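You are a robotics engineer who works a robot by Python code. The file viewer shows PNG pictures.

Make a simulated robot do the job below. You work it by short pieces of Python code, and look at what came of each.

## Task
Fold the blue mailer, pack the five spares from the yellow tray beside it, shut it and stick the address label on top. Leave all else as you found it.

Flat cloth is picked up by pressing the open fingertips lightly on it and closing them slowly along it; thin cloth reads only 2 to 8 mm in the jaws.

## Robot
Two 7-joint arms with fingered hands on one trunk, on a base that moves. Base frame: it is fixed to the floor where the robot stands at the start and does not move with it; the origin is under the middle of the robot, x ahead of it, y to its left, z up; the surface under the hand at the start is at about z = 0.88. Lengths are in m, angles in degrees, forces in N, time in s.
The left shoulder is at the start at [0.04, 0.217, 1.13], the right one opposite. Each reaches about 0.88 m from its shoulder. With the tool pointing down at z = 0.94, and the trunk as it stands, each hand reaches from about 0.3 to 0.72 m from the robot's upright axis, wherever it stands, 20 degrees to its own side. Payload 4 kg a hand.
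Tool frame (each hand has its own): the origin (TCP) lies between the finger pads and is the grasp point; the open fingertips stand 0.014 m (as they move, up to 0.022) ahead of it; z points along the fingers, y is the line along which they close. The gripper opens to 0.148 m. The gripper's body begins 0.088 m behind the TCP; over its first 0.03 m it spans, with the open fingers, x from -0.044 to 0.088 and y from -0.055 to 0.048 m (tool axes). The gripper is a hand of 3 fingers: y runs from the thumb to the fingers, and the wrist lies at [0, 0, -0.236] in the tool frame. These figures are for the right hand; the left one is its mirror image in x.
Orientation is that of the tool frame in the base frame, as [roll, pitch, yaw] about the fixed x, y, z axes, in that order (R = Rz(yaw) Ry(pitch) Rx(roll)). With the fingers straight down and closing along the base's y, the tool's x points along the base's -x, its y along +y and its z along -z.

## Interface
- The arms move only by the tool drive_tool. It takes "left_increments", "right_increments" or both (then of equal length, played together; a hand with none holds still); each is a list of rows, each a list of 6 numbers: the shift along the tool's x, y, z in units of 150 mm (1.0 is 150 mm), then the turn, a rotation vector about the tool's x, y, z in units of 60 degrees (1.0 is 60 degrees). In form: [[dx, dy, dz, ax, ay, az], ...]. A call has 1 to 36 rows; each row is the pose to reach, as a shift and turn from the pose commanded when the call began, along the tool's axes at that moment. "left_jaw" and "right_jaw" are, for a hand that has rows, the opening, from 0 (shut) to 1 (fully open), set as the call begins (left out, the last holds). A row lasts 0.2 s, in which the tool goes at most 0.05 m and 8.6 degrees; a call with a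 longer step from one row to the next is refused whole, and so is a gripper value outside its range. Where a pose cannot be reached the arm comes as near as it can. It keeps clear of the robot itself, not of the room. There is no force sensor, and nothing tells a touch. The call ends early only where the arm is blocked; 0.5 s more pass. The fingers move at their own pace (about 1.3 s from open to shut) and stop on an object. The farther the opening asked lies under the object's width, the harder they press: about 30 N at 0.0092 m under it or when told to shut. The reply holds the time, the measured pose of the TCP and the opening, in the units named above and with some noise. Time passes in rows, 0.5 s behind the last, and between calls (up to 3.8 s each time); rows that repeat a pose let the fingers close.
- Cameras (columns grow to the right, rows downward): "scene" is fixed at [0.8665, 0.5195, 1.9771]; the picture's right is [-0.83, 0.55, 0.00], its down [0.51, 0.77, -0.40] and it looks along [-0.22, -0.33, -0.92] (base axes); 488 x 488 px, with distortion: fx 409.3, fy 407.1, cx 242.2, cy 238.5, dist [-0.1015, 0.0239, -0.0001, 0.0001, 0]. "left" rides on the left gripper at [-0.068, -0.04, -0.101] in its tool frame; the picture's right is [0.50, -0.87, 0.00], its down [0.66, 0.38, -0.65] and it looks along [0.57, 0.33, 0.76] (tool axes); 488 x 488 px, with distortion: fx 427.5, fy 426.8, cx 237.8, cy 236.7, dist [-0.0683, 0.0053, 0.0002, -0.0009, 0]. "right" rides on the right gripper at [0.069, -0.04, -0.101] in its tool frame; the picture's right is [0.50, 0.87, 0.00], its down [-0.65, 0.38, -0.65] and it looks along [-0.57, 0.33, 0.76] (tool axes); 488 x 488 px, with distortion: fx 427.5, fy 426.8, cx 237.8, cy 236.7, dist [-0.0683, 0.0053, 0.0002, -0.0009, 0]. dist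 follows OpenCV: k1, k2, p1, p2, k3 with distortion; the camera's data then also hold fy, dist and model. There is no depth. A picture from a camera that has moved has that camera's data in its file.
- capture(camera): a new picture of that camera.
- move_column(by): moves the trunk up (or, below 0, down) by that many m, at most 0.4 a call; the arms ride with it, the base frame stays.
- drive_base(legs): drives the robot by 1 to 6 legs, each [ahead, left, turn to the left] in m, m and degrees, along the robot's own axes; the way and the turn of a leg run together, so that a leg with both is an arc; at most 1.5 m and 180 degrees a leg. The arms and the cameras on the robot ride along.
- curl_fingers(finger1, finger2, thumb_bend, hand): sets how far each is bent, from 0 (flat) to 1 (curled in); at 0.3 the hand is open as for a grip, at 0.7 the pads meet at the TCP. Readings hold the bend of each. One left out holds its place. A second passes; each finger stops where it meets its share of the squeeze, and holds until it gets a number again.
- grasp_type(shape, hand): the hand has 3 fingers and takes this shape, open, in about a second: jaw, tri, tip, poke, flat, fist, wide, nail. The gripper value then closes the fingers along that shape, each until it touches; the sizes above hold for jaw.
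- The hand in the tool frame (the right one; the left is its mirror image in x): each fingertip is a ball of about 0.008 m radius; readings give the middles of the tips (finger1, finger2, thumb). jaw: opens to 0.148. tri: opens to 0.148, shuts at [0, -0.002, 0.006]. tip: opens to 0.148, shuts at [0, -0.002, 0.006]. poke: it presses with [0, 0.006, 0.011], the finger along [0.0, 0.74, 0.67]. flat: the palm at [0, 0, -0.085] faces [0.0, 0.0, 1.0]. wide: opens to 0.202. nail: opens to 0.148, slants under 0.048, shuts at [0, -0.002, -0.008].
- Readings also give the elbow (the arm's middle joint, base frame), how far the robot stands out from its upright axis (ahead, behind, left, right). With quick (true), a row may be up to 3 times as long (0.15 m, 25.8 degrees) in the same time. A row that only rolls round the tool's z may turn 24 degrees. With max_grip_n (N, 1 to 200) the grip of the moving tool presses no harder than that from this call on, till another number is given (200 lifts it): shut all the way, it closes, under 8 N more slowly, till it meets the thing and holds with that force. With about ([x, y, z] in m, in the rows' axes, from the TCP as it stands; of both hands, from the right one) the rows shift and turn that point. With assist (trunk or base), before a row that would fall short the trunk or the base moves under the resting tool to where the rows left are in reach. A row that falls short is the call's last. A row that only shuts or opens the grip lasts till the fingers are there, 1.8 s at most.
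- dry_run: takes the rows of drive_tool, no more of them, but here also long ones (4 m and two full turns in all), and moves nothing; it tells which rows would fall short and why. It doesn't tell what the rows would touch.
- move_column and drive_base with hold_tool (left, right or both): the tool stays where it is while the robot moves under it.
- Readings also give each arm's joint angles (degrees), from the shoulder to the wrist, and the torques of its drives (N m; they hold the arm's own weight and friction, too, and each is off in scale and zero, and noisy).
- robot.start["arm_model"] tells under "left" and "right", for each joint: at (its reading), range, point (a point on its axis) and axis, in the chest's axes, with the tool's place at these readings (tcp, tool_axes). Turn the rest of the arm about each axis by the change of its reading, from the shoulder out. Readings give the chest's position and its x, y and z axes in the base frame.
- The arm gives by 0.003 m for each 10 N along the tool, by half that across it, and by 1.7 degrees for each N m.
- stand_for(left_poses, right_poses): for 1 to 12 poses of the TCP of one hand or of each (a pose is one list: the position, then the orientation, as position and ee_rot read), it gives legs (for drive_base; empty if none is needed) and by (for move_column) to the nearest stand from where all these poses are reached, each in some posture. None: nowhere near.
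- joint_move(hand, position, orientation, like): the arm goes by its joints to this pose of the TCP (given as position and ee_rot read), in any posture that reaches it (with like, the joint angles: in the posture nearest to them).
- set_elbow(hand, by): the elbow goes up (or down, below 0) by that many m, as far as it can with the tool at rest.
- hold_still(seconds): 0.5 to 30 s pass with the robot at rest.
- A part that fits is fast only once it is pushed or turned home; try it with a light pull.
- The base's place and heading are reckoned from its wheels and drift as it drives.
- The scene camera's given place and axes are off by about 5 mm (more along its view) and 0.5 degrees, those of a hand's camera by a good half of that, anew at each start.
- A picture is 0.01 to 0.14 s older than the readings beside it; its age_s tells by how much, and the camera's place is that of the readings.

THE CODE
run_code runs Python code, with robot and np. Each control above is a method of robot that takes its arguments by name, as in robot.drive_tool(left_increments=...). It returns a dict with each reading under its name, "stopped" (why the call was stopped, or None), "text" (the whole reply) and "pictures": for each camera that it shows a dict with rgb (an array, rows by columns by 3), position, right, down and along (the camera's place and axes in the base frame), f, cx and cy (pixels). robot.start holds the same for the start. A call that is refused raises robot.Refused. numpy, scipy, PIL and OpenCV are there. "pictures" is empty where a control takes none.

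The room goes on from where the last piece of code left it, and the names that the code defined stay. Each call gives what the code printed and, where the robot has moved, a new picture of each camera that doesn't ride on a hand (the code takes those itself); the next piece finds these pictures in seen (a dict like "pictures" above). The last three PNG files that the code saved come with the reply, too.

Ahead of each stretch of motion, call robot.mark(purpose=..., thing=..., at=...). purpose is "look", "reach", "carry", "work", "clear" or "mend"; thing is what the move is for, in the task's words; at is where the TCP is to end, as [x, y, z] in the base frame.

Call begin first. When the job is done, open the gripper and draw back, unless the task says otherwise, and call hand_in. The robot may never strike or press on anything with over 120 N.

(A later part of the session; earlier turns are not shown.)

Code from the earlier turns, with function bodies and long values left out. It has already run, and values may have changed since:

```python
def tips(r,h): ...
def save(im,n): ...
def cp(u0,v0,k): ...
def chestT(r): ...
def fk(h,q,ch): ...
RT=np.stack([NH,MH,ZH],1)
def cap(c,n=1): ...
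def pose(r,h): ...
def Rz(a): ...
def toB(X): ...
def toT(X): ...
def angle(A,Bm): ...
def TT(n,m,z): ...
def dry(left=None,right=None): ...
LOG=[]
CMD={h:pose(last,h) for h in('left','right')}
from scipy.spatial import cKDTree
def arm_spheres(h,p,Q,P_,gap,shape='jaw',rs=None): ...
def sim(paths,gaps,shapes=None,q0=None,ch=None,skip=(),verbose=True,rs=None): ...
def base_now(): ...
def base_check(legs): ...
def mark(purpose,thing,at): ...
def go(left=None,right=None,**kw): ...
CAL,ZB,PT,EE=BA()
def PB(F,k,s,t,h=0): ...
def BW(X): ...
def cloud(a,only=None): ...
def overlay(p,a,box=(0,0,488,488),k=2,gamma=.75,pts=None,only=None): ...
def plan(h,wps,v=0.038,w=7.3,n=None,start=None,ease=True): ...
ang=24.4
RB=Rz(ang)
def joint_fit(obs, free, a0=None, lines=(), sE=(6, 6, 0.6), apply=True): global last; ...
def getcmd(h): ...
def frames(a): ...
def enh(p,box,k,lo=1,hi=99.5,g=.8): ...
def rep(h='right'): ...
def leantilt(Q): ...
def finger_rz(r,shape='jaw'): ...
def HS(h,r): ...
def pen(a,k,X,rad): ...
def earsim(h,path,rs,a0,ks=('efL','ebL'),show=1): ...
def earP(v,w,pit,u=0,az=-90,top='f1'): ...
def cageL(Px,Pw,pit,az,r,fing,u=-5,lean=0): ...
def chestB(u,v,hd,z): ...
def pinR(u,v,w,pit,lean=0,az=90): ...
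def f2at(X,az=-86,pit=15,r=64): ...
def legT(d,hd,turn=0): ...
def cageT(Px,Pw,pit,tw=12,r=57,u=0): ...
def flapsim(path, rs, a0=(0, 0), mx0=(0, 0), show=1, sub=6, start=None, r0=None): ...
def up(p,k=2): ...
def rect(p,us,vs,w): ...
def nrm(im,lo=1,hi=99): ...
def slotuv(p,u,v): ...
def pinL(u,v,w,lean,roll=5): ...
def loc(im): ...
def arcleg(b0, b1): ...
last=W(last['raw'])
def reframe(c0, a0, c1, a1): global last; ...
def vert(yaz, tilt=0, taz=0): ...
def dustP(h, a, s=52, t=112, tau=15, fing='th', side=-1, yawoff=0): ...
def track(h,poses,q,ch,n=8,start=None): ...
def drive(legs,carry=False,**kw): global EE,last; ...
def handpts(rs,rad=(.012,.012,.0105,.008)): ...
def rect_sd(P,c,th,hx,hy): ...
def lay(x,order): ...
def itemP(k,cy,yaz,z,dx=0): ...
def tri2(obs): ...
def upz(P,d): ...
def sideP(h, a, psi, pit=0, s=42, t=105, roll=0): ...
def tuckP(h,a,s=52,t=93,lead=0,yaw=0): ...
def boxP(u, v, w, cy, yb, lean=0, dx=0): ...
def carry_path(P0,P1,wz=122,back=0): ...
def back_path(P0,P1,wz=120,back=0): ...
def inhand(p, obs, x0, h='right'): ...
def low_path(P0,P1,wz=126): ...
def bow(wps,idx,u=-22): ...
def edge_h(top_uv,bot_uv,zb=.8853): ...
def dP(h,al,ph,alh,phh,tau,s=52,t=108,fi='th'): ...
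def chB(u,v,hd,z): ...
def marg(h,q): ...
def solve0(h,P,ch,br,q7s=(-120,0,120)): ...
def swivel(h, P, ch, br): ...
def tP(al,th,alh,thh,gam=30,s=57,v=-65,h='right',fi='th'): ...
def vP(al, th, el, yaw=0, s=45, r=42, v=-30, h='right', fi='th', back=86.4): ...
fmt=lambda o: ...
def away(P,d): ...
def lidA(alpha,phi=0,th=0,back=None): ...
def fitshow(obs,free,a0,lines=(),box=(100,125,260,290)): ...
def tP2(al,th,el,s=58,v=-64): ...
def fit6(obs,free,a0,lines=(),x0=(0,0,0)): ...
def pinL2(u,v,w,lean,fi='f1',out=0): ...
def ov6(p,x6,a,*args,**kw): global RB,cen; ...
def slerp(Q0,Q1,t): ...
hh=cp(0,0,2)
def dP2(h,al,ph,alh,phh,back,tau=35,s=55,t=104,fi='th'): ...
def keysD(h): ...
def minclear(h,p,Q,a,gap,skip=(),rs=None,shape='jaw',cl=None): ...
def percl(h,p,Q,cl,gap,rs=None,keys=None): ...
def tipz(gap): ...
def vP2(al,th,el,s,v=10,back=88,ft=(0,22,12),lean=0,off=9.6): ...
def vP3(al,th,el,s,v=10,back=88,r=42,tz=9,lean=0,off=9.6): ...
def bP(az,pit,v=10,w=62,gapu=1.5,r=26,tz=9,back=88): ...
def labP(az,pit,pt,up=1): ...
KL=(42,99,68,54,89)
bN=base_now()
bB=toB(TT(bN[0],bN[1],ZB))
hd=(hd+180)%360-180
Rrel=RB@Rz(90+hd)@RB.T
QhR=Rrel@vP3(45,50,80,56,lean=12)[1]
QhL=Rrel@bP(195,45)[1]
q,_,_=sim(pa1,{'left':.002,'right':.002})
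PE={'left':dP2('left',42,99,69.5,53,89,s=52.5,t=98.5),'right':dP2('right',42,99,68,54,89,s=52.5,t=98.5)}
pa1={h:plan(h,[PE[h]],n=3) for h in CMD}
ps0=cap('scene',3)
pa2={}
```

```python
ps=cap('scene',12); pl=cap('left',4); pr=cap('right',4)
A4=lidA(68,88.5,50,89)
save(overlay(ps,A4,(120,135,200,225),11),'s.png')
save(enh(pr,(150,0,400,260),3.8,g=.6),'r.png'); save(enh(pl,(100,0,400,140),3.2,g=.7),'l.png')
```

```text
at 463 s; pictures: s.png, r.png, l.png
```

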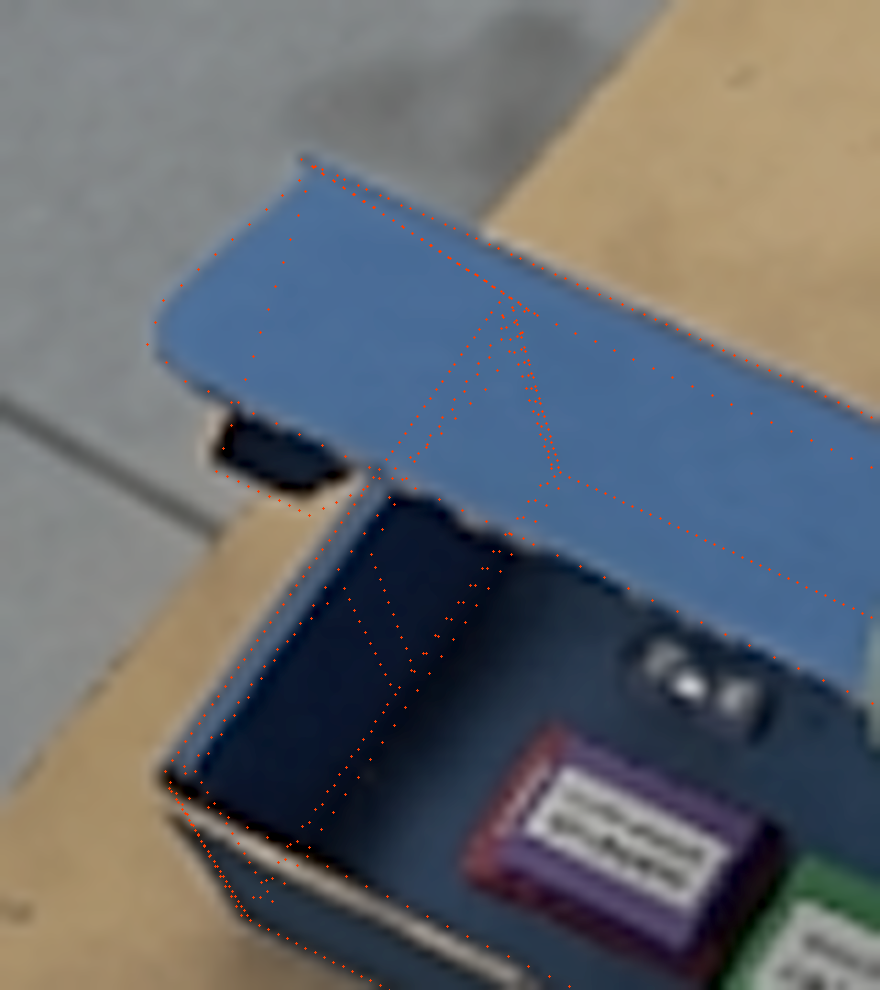

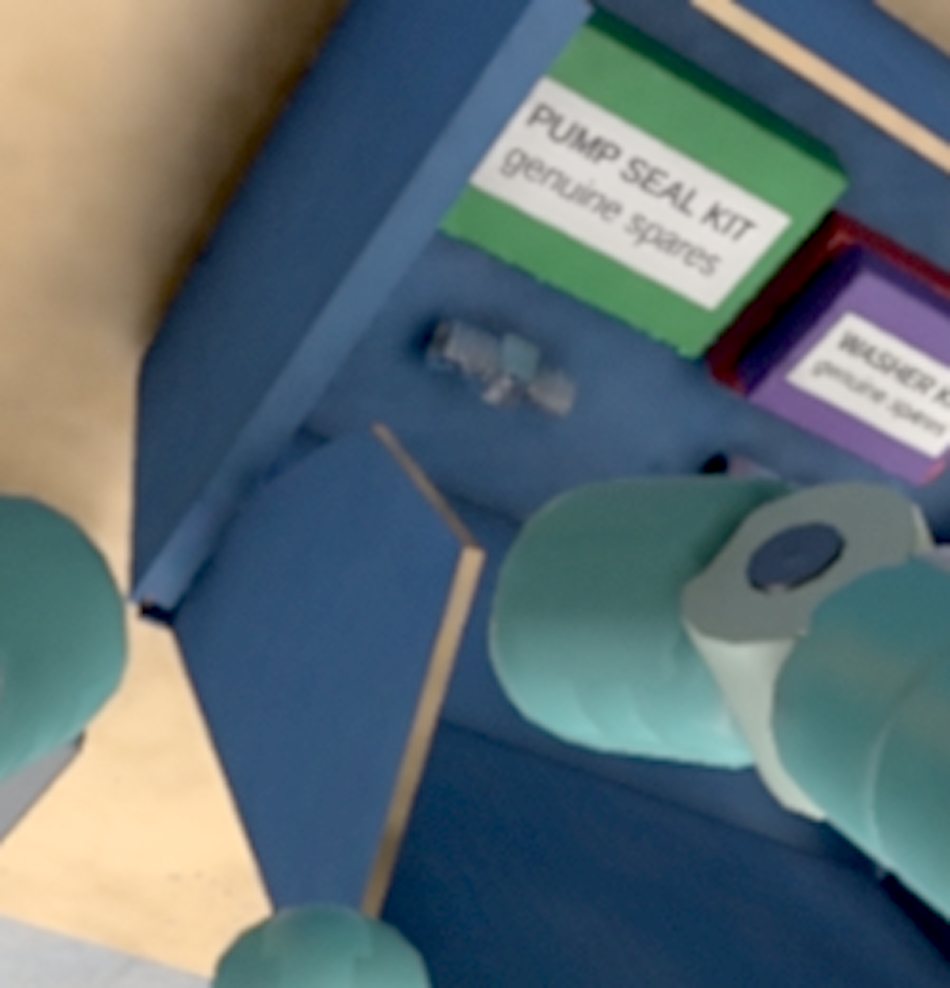

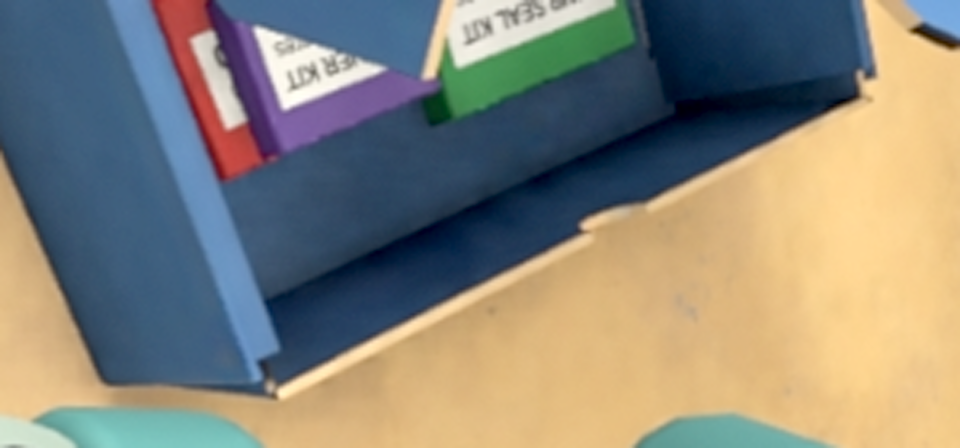

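```python
c11=cp(120,135,11); cR=cp(150,0,3.8); cL=cp(100,0,3.2)
obs=[('lid',154,112,ps,c11(300,155)),('front',82.5,120,ps,c11(168,800)),('base',-79.5,123,ps,c11(245,920)),('dustL',74,122,ps,c11(210,458)),('dustL',74,67,ps,c11(298,495)),
('dustR',74,122,pr,cR(472,550)),('dustR',74,67,pr,cR(378,428)),('base',79.5,-123,pr,cR(140,368)),('lid',0,-112,pr,cR(172,622)),
('base',-79.5,123,pl,cL(104,383)),('front',82.5,120,pl,cL(275,394)),('front',82.5,-120,pl,cL(868,96)),('dustL',74,122,pl,cL(428,78))]
lines=[('tuck',(77,88),(77,-88),ps,c11(230,400)),('tuck',(77,88),(77,-88),ps,c11(800,672)),('lid',(154,112),(154,-112),ps,c11(870,410)),('lid',(0,112),(0,-112),pr,cR(450,725)),('lid',(0,112),(0,-112),pr,cR(850,862)),('front',(82.5,120),(82.5,-120),pr,cR(700,0)),('front',(82.5,120),(82.5,-120),pr,cR(945,160))]
a=joint_fit(obs,['back','lid','tuck','front','dustL','dustR'],a0=A4,lines=lines,sE=(2,2,.2),apply=True); print(180-a['back']-a['lid']); A5=dict(a)
F=frames(a); print([PB(F,k,s,t).round(1) for k in('dustL','dustR') for s,t in((0,2),(24,8),(45,24))])
save(overlay(pr,a,(150,0,400,260),3.8),'r.png'); save(overlay(pl,a,(100,0,400,140),3.2),'l.png')
```

```text
res [ 1.3 -0.  -0.5 -0.2 -0.2 -0.3 -0.9 -0.2 -0.1  0.7  0.2  0.3 -0.3 -0.4
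  0.4 -0.5  0.1  1.1 -0.1 -0.3  0.4 -0.2  0.1 -0.4  0.5  0.2 -0.   0.
 -0.2  0.6  1.4 -0.2  0. ] shift [-0.8 -1. ] turn -0.37 drift [ 1.7 -1.5] 0.02 {'back': 87.6, 'lid': 24.6, 'tuck': 51.0, 'front': 86.3, 'dustL': 84.4, 'dustR': 84.9}
box T [ 0.6323 -0.3132  0.8821] yaw T -175.98
67.75989202590658
[array([ 82.2, 112. ,  85.3]), array([ 57.8, 114.4,  81.8]), array([ 32.4, 116.4,  88.7]), array([  82.2, -112. ,   85.3]), array([  57.8, -114.1,   81.8]), array([  32.4, -116. ,   88.7])]
at 463 s; pictures: r.png, l.png
```

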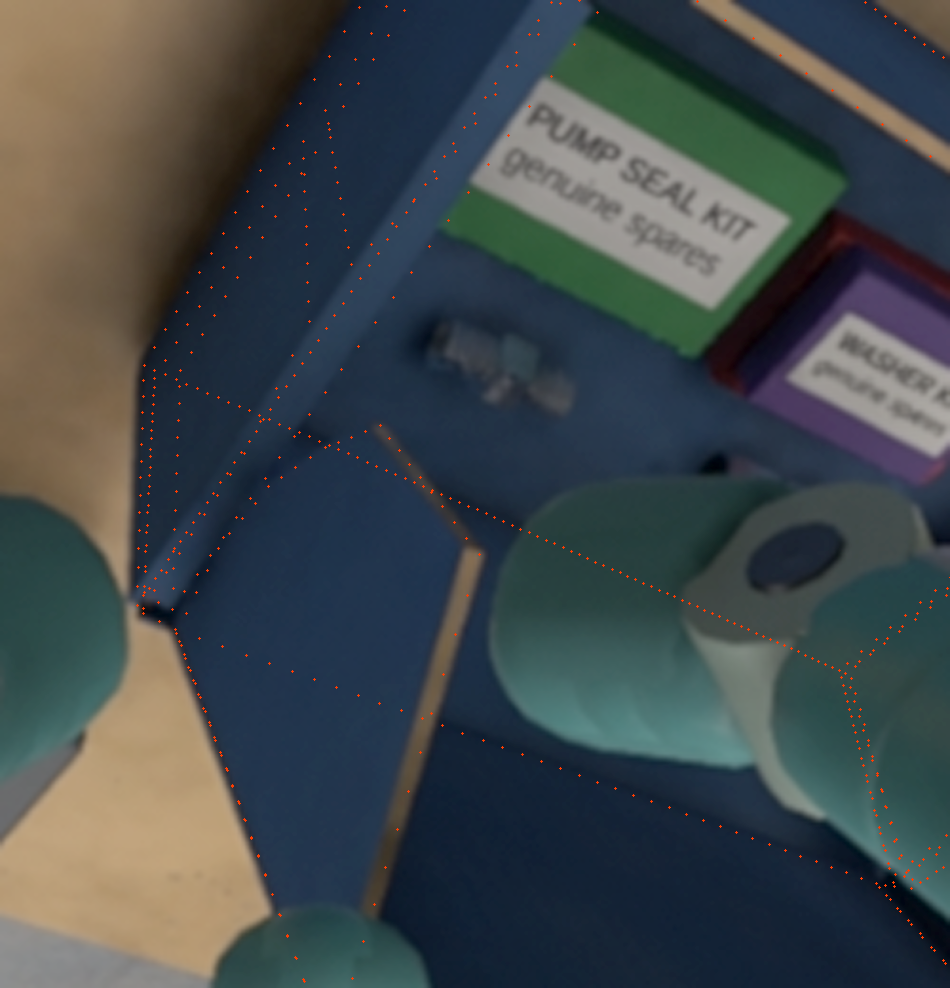

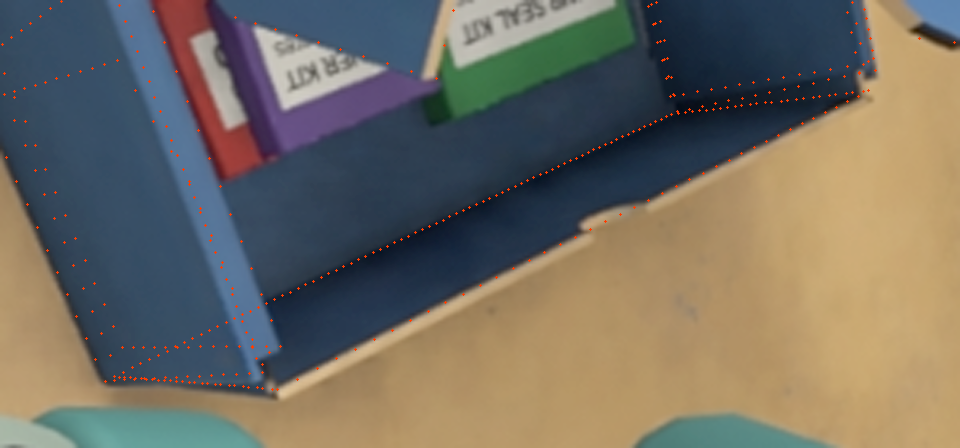

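```python
def boxcheck_drive(tr,a,gaps,dz=0):
    b0=tr[0]; ch=chestT(last); T=cKDTree(np.vstack(list(cloud(a).values()))); o={}
    for h in CMD:
        p,Q,P_,_=fk(h,last[h+'_joint angles'],ch); X,nm=arm_spheres(h,p,Q,P_,gaps[h]); rel=(toT(X[:,:3])-[b0[0],b0[1],0])@Rz(b0[2]); o[h]=[]
        for b in tr[::8]:
            Y=(rel@Rz(b[2]).T+[b[0],b[1],dz])@RT.T; o[h].append(int(1000*(T.query(Y)[0]-X[:,3]).min()))
    return o
b0=base_now(); b0[2]%=360; print(b0)
SB=toT(BW([105,520,0])); hdB=(ang-24.4-90)%360; print(SB,hdB)
for mid in ([1.12,-.735,140],[1.11,-.75,138],[1.14,-.72,143]):
    legs=[arcleg(b0,mid),arcleg(np.array(mid),[SB[0],SB[1],hdB])]; print(legs)
    tr=base_check(legs); print(boxcheck_drive(tr,A5,{'left':.034,'right':.034})); print(tr[::8,:2].round(2).tolist())
```

```text
[  1.20436271  -0.36826204 185.49062225]
[ 0.56407404 -0.83930814  0.88207619] 94.02342994325028
[[-0.029, 0.3853, -45.49], [0.1639, 0.5575, -45.98]]
end [   0.564   -0.839 -265.979] min table dist 0.313 {}
{'left': [93, 89, 84, 78, 72, 66, 56, 64, 95, 133, 166], 'right': [54, 76, 110, 147, 182, 219, 204, 185, 163, 137, 105]}
[[1.2, -0.37], [1.21, -0.45], [1.21, -0.52], [1.19, -0.6], [1.16, -0.67], [1.12, -0.74], [1.02, -0.79], [0.91, -0.83], [0.8, -0.85], [0.68, -0.86], [0.56, -0.84]]
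[[-0.0308, 0.4035, -47.49], [0.1631, 0.543, -43.98]]
end [   0.564   -0.839 -265.979] min table dist 0.314 {}
{'left': [93, 89, 84, 78, 72, 66, 55, 63, 95, 132, 166], 'right': [54, 77, 113, 151, 189, 227, 210, 189, 165, 138, 105]}
[[1.2, -0.37], [1.21, -0.45], [1.21, -0.53], [1.19, -0.61], [1.15, -0.68], [1.11, -0.75], [1.01, -0.8], [0.9, -0.84], [0.79, -0.85], [0.68, -0.86], [0.56, -0.84]]
[[-0.0343, 0.3643, -42.49], [0.1754, 0.5805, -48.98]]
end [   0.564   -0.839 -265.979] min table dist 0.316 {}
{'left': [93, 91, 87, 83, 79, 74, 63, 65, 95, 133, 166], 'right': [54, 75, 106, 142, 176, 212, 199, 182, 161, 136, 105]}
[[1.2, -0.37], [1.21, -0.44], [1.21, -0.51], [1.2, -0.59], [1.17, -0.66], [1.14, -0.72], [1.04, -0.78], [0.92, -0.83], [0.81, -0.85], [0.68, -0.86], [0.56, -0.84]]
at 463 s; pictures: none, as the robot has not moved
```

```python
mid=[1.14,-.728,143]; legs=[arcleg(b0,mid),arcleg(np.array(mid),[SB[0],SB[1]-.003,hdB])]
tr=base_check(legs); print(boxcheck_drive(tr,A5,{'left':.034,'right':.034}))
mark('reach','lid of the blue mailer (to tuck it in from the side)',BW([-170,25,262]))
b=drive(legs)
ps=cap('scene',8); pl=cap('left',3); pr=cap('right',3)
save(overlay(ps,A5,(100,105,310,270),4.5,pts=np.vstack([tips(last,'left'),tips(last,'right')])),'s.png')
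save(overlay(pl,A5,(0,0,488,488),2),'l.png'); save(overlay(pr,A5,(0,0,488,488),2),'r.png')
for h in CMD: print(h,toB(pose(last,h)[0]).round(1),toB(CMD[h][0]).round(1))
```

```text
end [   0.564   -0.842 -265.979] min table dist 0.32 {}
{'left': [93, 92, 90, 88, 85, 81, 69, 68, 96, 133, 166], 'right': [54, 74, 105, 140, 175, 211, 198, 181, 160, 135, 105]}
base [ 0.5644 -0.865  96.2906]
left [232.   51.2 262.9] [232.4  54.5 262. ]
right [-158.5   42.9  260.9] [-157.6   46.4  262. ]
at 469 s; pictures: scene, s.png, l.png, r.png
```

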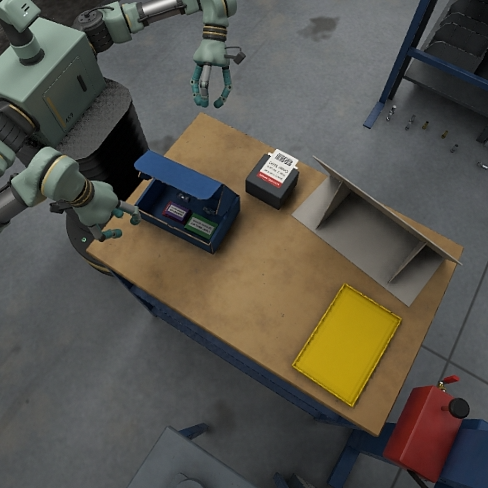

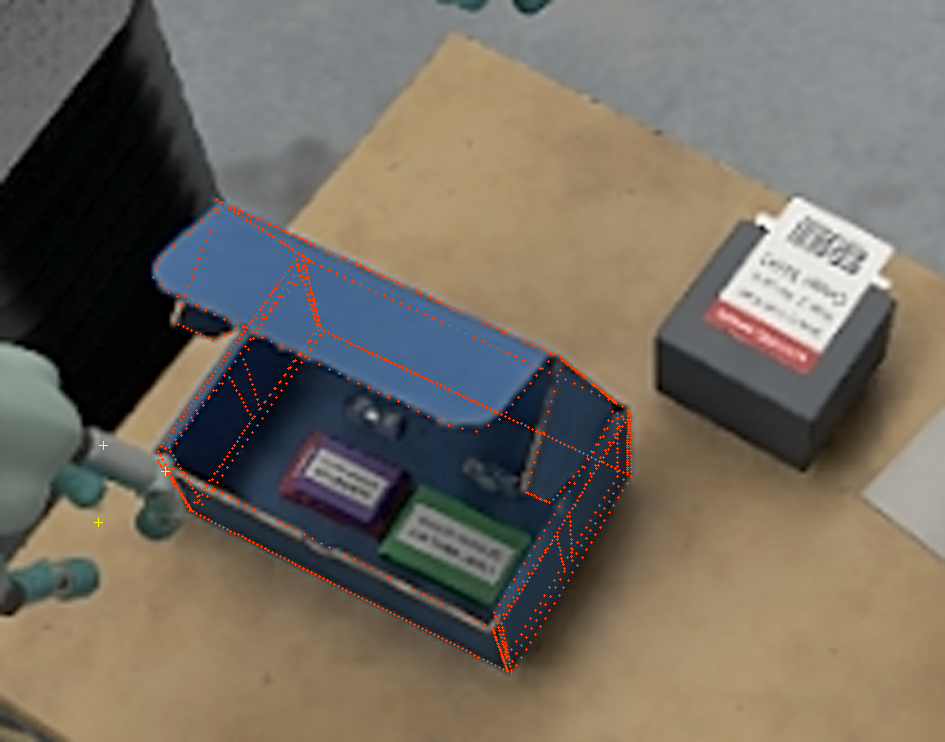

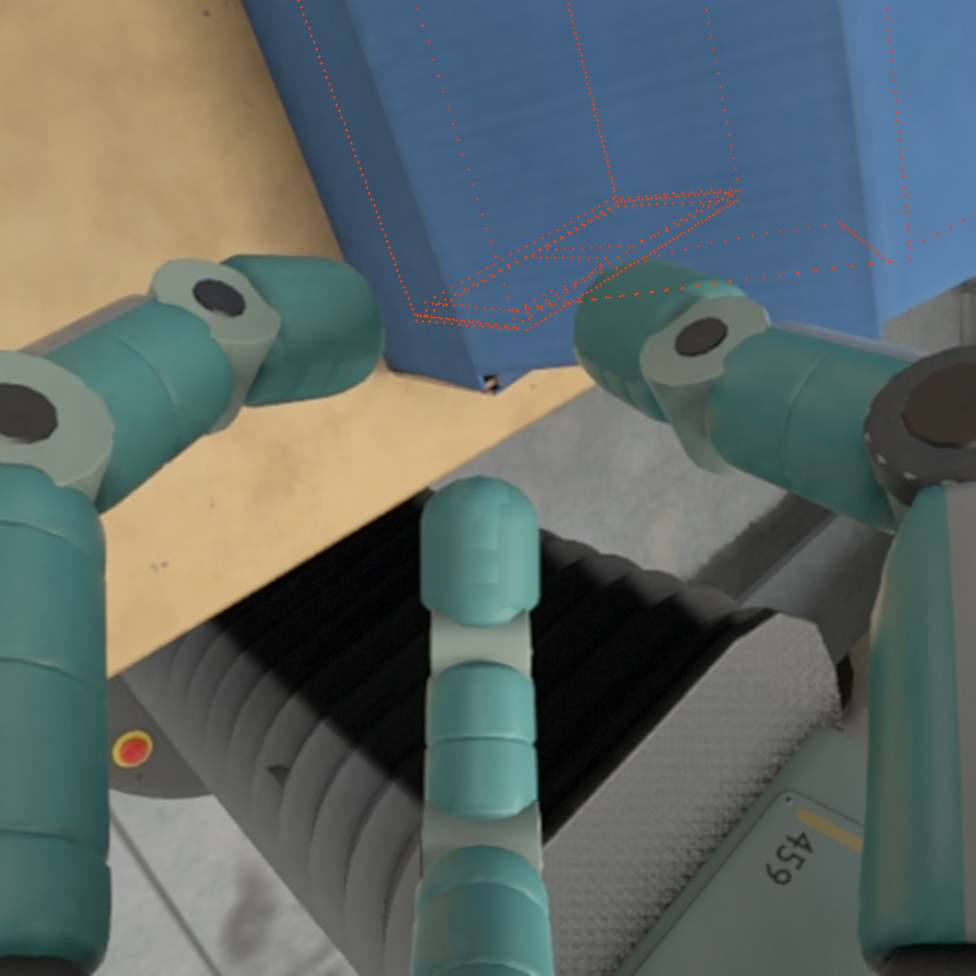

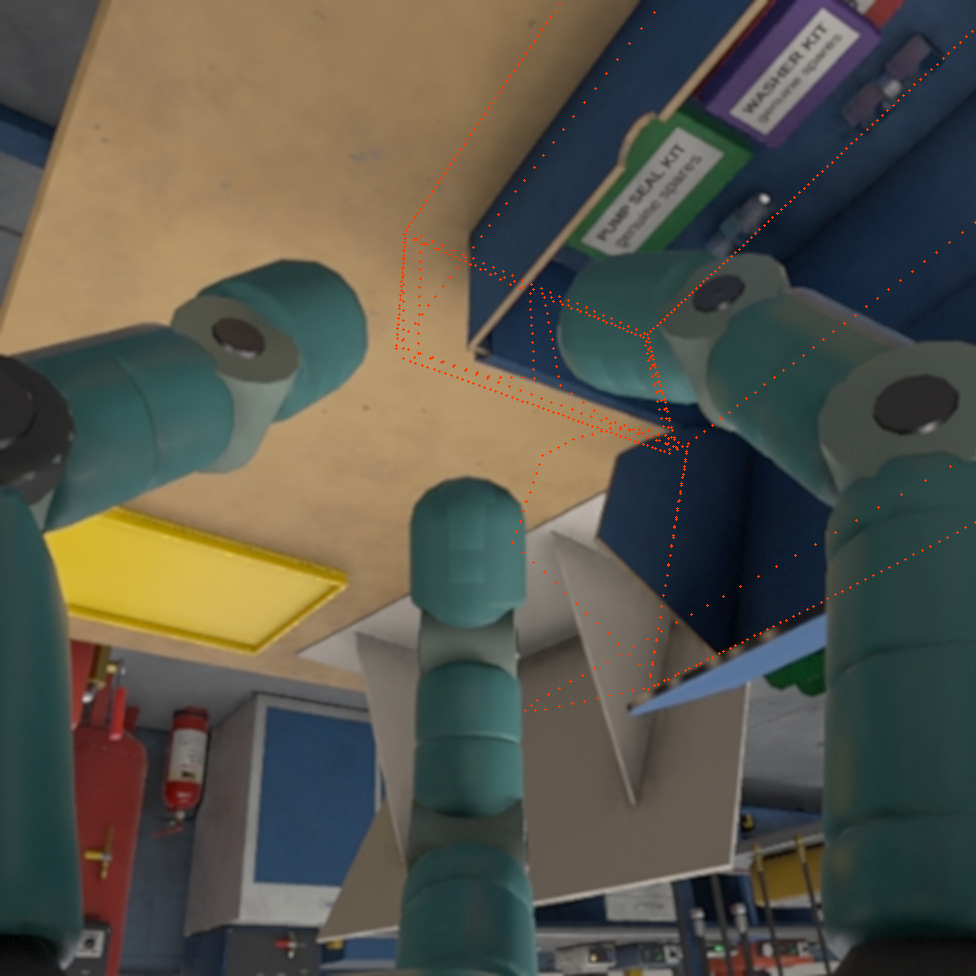

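```python
c45=cp(100,105,4.5)
obsS=[('lid',154,112,ps,c45(217,199)),('front',82.5,120,ps,c45(158,455)),('base',-79.5,123,ps,c45(191,511)),('base',-79.5,-123,ps,c45(508,669)),('front',82.5,-120,ps,c45(495,626)),('lid',154,-112,ps,c45(556,355)),('base',79.5,-123,ps,c45(631,474)),('dustR',74,122,ps,c45(526,490))]
obsH=[('back',82,120,pl,hh(488,390)),('base',79.5,123,pl,hh(388,368)),('lid',154,112,pl,hh(880,335)),('base',-79.5,-123,pr,hh(471,233)),('front',82.5,-120,pr,hh(472,348)),('dustR',74,67,pr,hh(617,457)),('dustR',74,122,pr,hh(598,538))]
lines=[('base',(79.5,112),(79.5,-112),pl,hh(243,0)),('lid',(0,112),(0,-112),pl,hh(342,0)),('front',(82.5,120),(82.5,-120),pr,hh(757,0)),('base',(-79.5,112),(-79.5,-112),pr,hh(640,0)),('tuck',(77,88),(77,-88),ps,c45(200,307)),('tuck',(77,88),(77,-88),ps,c45(430,416))]
a=joint_fit(obsS+obsH,['back','lid','tuck','front','dustR'],a0=A5,lines=lines,sE=(40,40,4),apply=True); print(180-a['back']-a['lid']); A6=dict(a)
print(base_now(), toB(TT(*base_now()[:2],ZB)))
for h in CMD: getcmd(h); print(toB(CMD[h][0]).round(1),(RB.T@CMD[h][1][:,2]).round(2))
save(overlay(ps,a,(60,70,310,270),3.8,pts=np.vstack([tips(last,'left'),tips(last,'right')])),'s.png')
save(overlay(pl,a,(100,0,488,244),2.5),'l.png'); save(overlay(pr,a,(200,0,488,380),2.5),'r.png')
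```

```text
res [-0.4 -0.5  0.1  0.8 -0.6 -0.8  1.1  0.8 -0.6 -0.2  1.2 -0.  -0.1 -0.
 -0.2 -0.  -0.5  0.5  0.7  1.1 -0.   0.1 -0.5  0.6 -0.   0.6 -0.3 -0.9
 -1.1  0.   1.3 -0.3  0.4 -0.5  0.  -0. ] shift [1.2 0.9] turn 0.08 drift [-26.  -14.9] -1.44 {'back': 87.0, 'lid': 25.8, 'tuck': 51.1, 'front': 87.5, 'dustR': 85.6}
box T [ 0.6312 -0.3142  0.8821] yaw T -175.90
67.19098312462845
[ 0.57551297 -0.84647185 94.85520605] [9.36450130e+01 5.26942183e+02 1.11022302e-13]
left cmd-meas [2.  0.7 0.7] 0.0
[208.1  30.  263.6] [-0.68 -0.19 -0.71]
right cmd-meas [ 1.6 -0.8  1.1] 0.0
[-182.9   30.6  262. ] [ 0.17 -0.2  -0.96]
at 469 s; pictures: scene, s.png, l.png, r.png
```

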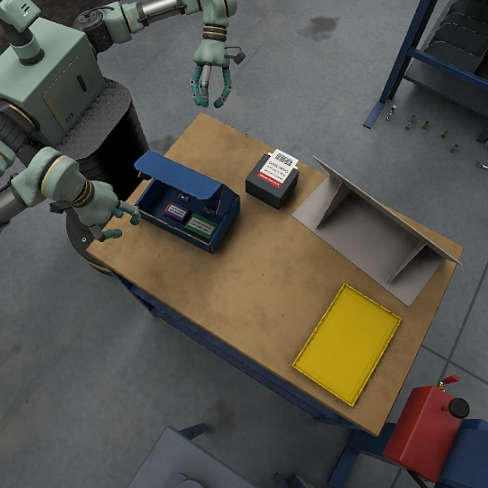

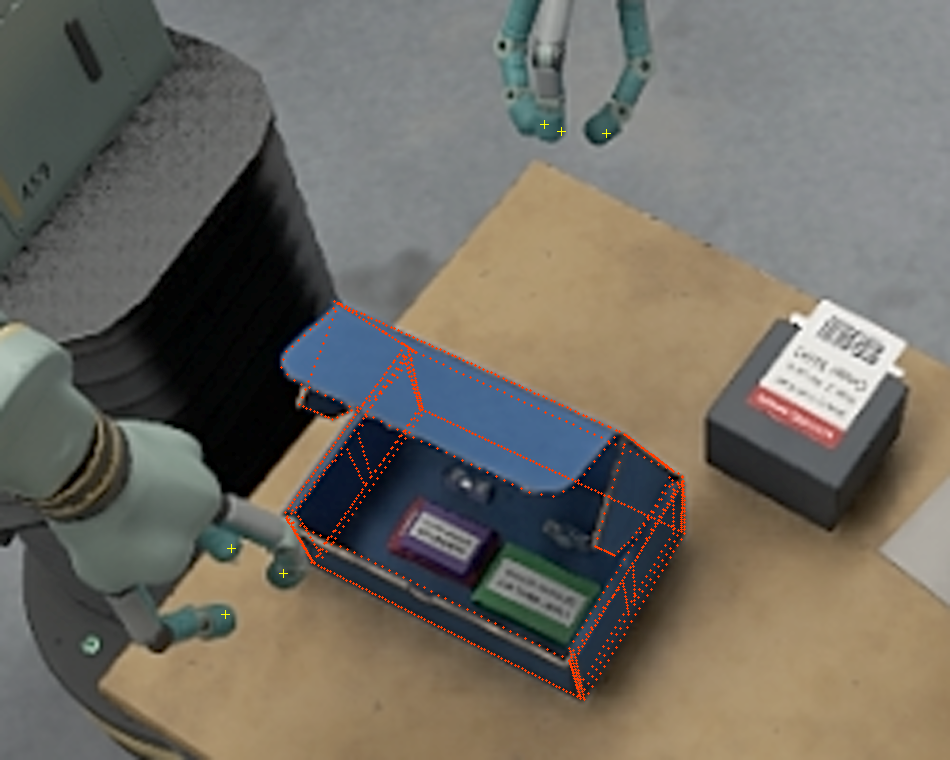

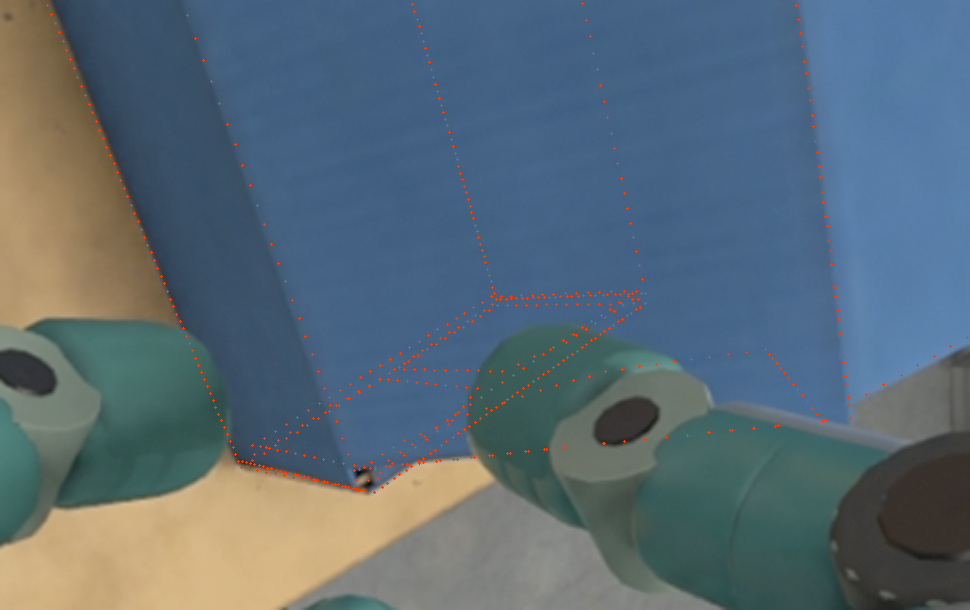

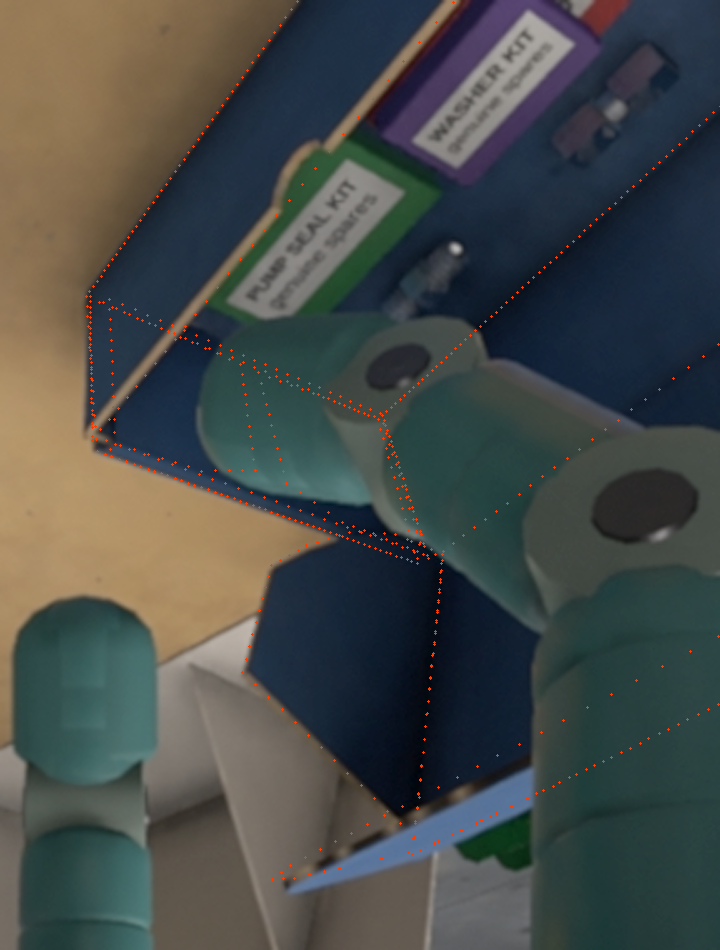

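```python
seenG={}
for r_ in LOG:
    for h in CMD:
        try:
            p,Q=pose(r_,h); X=(tips(r_,h)-p)@Q*1000; rr=np.hypot(X[:,0],X[:,1])
            if rr.std()<1: seenG[(h,int(round(rr.mean()/3)*3))]=(round(r_[h+'_finger_gap'],4),rr.round(1),X[:,2].round(1))
        except Exception as e: pass
for k in sorted(seenG): print(k,seenG[k])
```

```text
('left', 9) (0.0056, array([ 9.9, 10.3, 11.1]), array([4.3, 5.4, 6. ]))
('left', 12) (0.009, array([13.3, 13.5, 13.1]), array([6.2, 5.9, 6. ]))
('left', 15) (0.0122, array([13.8, 14. , 14.6]), array([6.1, 6.2, 6.3]))
('left', 21) (0.0296, array([21.9, 21.7, 22.7]), array([6.5, 5.5, 6.3]))
('left', 24) (0.0347, array([25.4, 24.9, 25.1]), array([5.5, 6.3, 6.2]))
('left', 27) (0.0361, array([26.3, 25.3, 25.9]), array([5.9, 5.9, 5.2]))
('left', 30) (0.0419, array([29.9, 29.2, 28.5]), array([6.6, 6.3, 6. ]))
('left', 39) (0.0619, array([39.4, 39. , 39.2]), array([6.1, 5. , 6.5]))
('left', 57) (0.0989, array([57.6, 56. , 56.9]), array([5.5, 6.1, 5.6]))
('left', 63) (0.1114, array([62.5, 63.8, 63.1]), array([5.8, 5.6, 6.7]))
('left', 93) (0.1741, array([95.3, 93.4, 94.7]), array([-3. , -1.9, -3.4]))
('left', 96) (0.1725, array([95.1, 94.2, 95.4]), array([-1.7, -1.6, -1.7]))
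('right', 6) (0.0021, array([6.7, 6.8, 8. ]), array([4.6, 5.4, 5. ]))
('right', 9) (0.0012, array([7.8, 7.9, 8.5]), array([5.9, 4.3, 6.2]))
('right', 12) (0.0034, array([ 9.9, 11.1, 10.7]), array([6.1, 6.2, 4.8]))
('right', 24) (0.0348, array([24.9, 25.5, 24.3]), array([6.4, 5.8, 6.3]))
('right', 27) (0.0362, array([26.8, 25.5, 26.3]), array([4.8, 6.2, 5.9]))
('right', 30) (0.0441, array([29.6, 29.1, 30.4]), array([5.3, 6.5, 6.3]))
('right', 33) (0.0529, array([35.2, 33.3, 34.9]), array([6. , 6.4, 6.4]))
('right', 36) (0.0536, array([35.2, 34.6, 34.9]), array([6. , 6.5, 6.4]))
('right', 39) (0.0582, array([37.6, 37.7, 38.3]), array([6.3, 6.1, 6. ]))
('right', 42) (0.0688, array([42.7, 42.7, 42.8]), array([6. , 5.7, 4.8]))
('right', 45) (0.0747, array([44.8, 45.7, 46.1]), array([6. , 6.4, 6.2]))
('right', 54) (0.0906, array([53.4, 53.6, 53.1]), array([5.8, 6.6, 6.1]))
('right', 57) (0.0976, array([57.5, 56.5, 57. ]), array([5. , 6.3, 6.1]))
at 469 s; pictures: none, as the robot has not moved
```

```python
RR=52; GAPR=.088
def vK(al,th,el,s,back=88,lean=0,off=9.2,v=0): return vP3(al,th,el,s,v=v,back=back,r=RR,tz=6,lean=lean,off=off)
def fing_lid(P,al,th,back=88):
    o,e1,e2,n=frames(lidA(al,88,th,back))['lid']; x=toB(P[0]+P[1]@[0,RR/2000,.006])-o
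    return round(x@e1,1),round(-(x@n)-9.6,1)
keysT=[(67.3,51,86,59,87),(56,57,82,57.5,87.5),(46,66,78,55.5,88),(41,82,72,53,88),(38,104,72,49,88),(30,104,64,49,88),(22,104,58,48.5,88),(19,103,56,48.5,88)]
RP=[vK(*k) for k in keysT]
for k,P in zip(keysT,RP):
    a_=lidA(k[0],88,k[1],k[4]); F=frames(a_)
    print(k,toB(P[0]).round(0),'fingers(t,gap)',fing_lid(P,k[0],k[1],k[4]),'tip',PB(F,'tuck',77,0,-.8).round(0)[[0,2]],percl('right',*P,cloud(a_),GAPR))
print('front top',PB(frames(A6),'front',82.5,0,0))
PBk=bP(190,45,v=0,w=62,gapu=1.5,r=25,tz=6,back=87); print(toB(PBk[0]),percl('left',*PBk,cloud(A6),.034))
ch=chestT(last)
for q,e,P_ in track('right',RP,np.array(last['right_joint angles'],float),ch,start=CMD['right']): print(q.round(0),'%.4f'%e)
```

```text
(67.3, 51, 86, 59, 87) [ 22.   0. 260.] fingers(t,gap) (np.float64(173.3), np.float64(24.2)) tip [-49. 248.] {'tuck:th': -1}
(56, 57, 82, 57.5, 87.5) [-10.  -0. 232.] fingers(t,gap) (np.float64(158.8), np.float64(17.3)) tip [-80. 211.] {'tuck:th': 0}
(46, 66, 78, 55.5, 88) [-30.   0. 201.] fingers(t,gap) (np.float64(143.6), np.float64(9.6)) tip [-97. 169.] {'tuck:th': 0}
(41, 82, 72, 53, 88) [-32.  -0. 178.] fingers(t,gap) (np.float64(130.3), np.float64(6.1)) tip [-92. 135.] {'lid:f2': 7, 'lid:f1': 7, 'tuck:th': 0}
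(38, 104, 72, 49, 88) [-20.   0. 159.] fingers(t,gap) (np.float64(107.5), np.float64(5.3)) tip [-71. 108.] {'lid:f2': 6, 'lid:f1': 6, 'tuck:th': 0}
(30, 104, 64, 49, 88) [-29.  -0. 144.] fingers(t,gap) (np.float64(107.5), np.float64(5.3)) tip [-73.  87.] {'lid:f2': 6, 'lid:f1': 6, 'tuck:th': 0}
(22, 104, 58, 48.5, 88) [-35.   0. 127.] fingers(t,gap) (np.float64(105.3), np.float64(4.2)) tip [-72.  65.] {'front:th': 5, 'lid:f2': 5, 'lid:f1': 5, 'tuck:th': 0}
(19, 103, 56, 48.5, 88) [-38.  -0. 120.] fingers(t,gap) (np.float64(105.1), np.float64(3.4)) tip [-72.  57.] {'front:th': -2, 'lid:f2': 4, 'lid:f1': 4, 'tuck:th': 0}
front top [-83.08406601   0.          82.42211154]
[115.41690857   3.80642192  47.8990732 ] {'back:th': 1, 'lid:th': 4}
[ 116.   18.  -87.   73.  160. -131.   17.] 0.0010
[ 112.   26.  -87.   80.  155. -124.   12.] 0.0000
[ 108.   32.  -85.   85.  150. -118.    8.] 0.0000
[ 102.   36.  -81.   88.  146. -112.    4.] 0.0000
[ 100.   35.  -80.   90.  143. -110.    4.] 0.0000
[  93.   39.  -74.   92.  141. -104.   -1.] 0.0001
[  87.   43.  -69.   93.  139. -100.   -6.] 0.0001
[ 84.  43. -67.  93. 138. -99.  -8.] 0.0000
at 469 s; pictures: none, as the robot has not moved
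```

```python
K0=vK(67.3,51,84,59,87,lean=12); K1=vK(56,57,81,57.5,87.5,lean=8)
Qn=CMD['right'][1]
paR=plan('right',[(BW([-110,20,284]),slerp(Qn,K0[1],.4)),(BW([-20,4,286]),slerp(Qn,K0[1],.9)),upz(K0,.013)],n=8)
paR+=plan('right',[K0,K1],n=4,start=paR[-1])
paL=plan('left',[(BW([175,15,130]),slerp(CMD['left'][1],PBk[1],.7)),(PBk[0]+RB@[.02,0,.008],PBk[1]),PBk],n=9)
cl=cloud(A6)
print([minclear('right',*P,None,.034 if i<2 else GAPR,cl=cl) for i,P in enumerate(paR[:9])])
print([minclear('right',*P,None,.06,cl=cl)[0] for i,P in enumerate(paR[:9])])
print([minclear('left',*P,None,.034,cl=cl) for P in paL])
sim({'left':paL,'right':paR},{'left':.034,'right':GAPR}); ok=dry(paL,paR)
```

```text
[(np.float64(94.9), 'tuck:f1'), (np.float64(69.5), 'tuck:f1'), (np.float64(31.8), 'tuck:f1tip'), (np.float64(17.2), 'tuck:f1tip'), (np.float64(24.5), 'tuck:f1tip'), (np.float64(25.1), 'tuck:thtip'), (np.float64(12.9), 'tuck:thtip'), (np.float64(12.1), 'tuck:thtip'), (np.float64(2.3), 'tuck:thtip')]
[np.float64(88.8), np.float64(63.2), np.float64(38.5), np.float64(20.1), np.float64(24.1), np.float64(20.4), np.float64(18.2), np.float64(17.5), np.float64(7.6)]
[(99, ''), (99, ''), (99, ''), (np.float64(96.5), 'lid:thtip'), (np.float64(76.2), 'lid:thtip'), (np.float64(53.4), 'lid:thtip'), (np.float64(31.8), 'back:thtip'), (np.float64(12.8), 'back:th'), (np.float64(0.9), 'back:th')]
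left 9 rows err 0.0000 q [  75.   37.  -73.  103. -104.   66.  -39.] elb [ 0.14 -0.54  1.06] wr [ 0.36 -0.37  1.1 ]
right 12 rows err 0.0000 q [ 115.   30.  -89.   90.  146. -112.   11.] elb [ 0.92 -0.47  1.27] wr [ 0.68 -0.35  1.35]
   l-disp 69 f1@8 | l-table 28 f1tip@8
DRY: ok
at 469 s; pictures: scene
```

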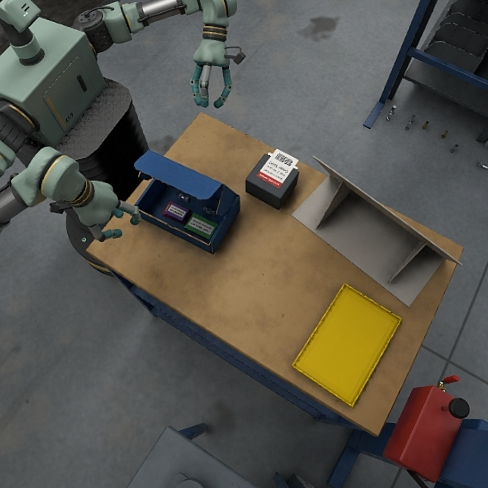

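```python
mark('reach','tuck of the blue mailer (left thumb backs the box)',K1[0])
r=go(left=paL,right=paR,right_jaw=GAPR/.148)
r0=last
ps=cap('scene',8); pl=cap('left',3); pr=cap('right',3)
A7={**lidA(56,87,57,87.5),'front':87.5}
save(overlay(ps,A7,(100,105,310,270),4.5,pts=np.vstack([tips(last,'left'),tips(last,'right')])),'s.png')
save(overlay(pl,A7,(0,0,488,488),2),'l.png'); save(overlay(pr,A7,(0,0,488,488),2),'r.png')
for h in CMD: print(toB(tips(last,h)).round(1))
```

```text
left B [115.1   2.2  47.9] err [-0.3 -1.6  0. ] ang 0.2 gap 0.0347 q [  74.   36.  -72.  103. -105.   68.  -39.] elbT [ 0.14 -0.54  1.05]
right B [ -9.8   1.1 232. ] err [ 0.4  0.2 -1.3] ang 0.3 gap 0.0876 q [ 118.   30.  -92.   91.  146. -110.    9.] elbT [ 0.92 -0.48  1.28]
[[123.3 -19.2  35.7]
 [115.5  24.3  34.8]
 [ 93.4  -1.7  61.4]]
[[ 1.810e+01  4.480e+01  2.241e+02]
 [ 1.550e+01 -4.460e+01  2.362e+02]
 [-6.060e+01 -1.000e-01  2.175e+02]]
at 472 s; pictures: scene, s.png, l.png, r.png
```

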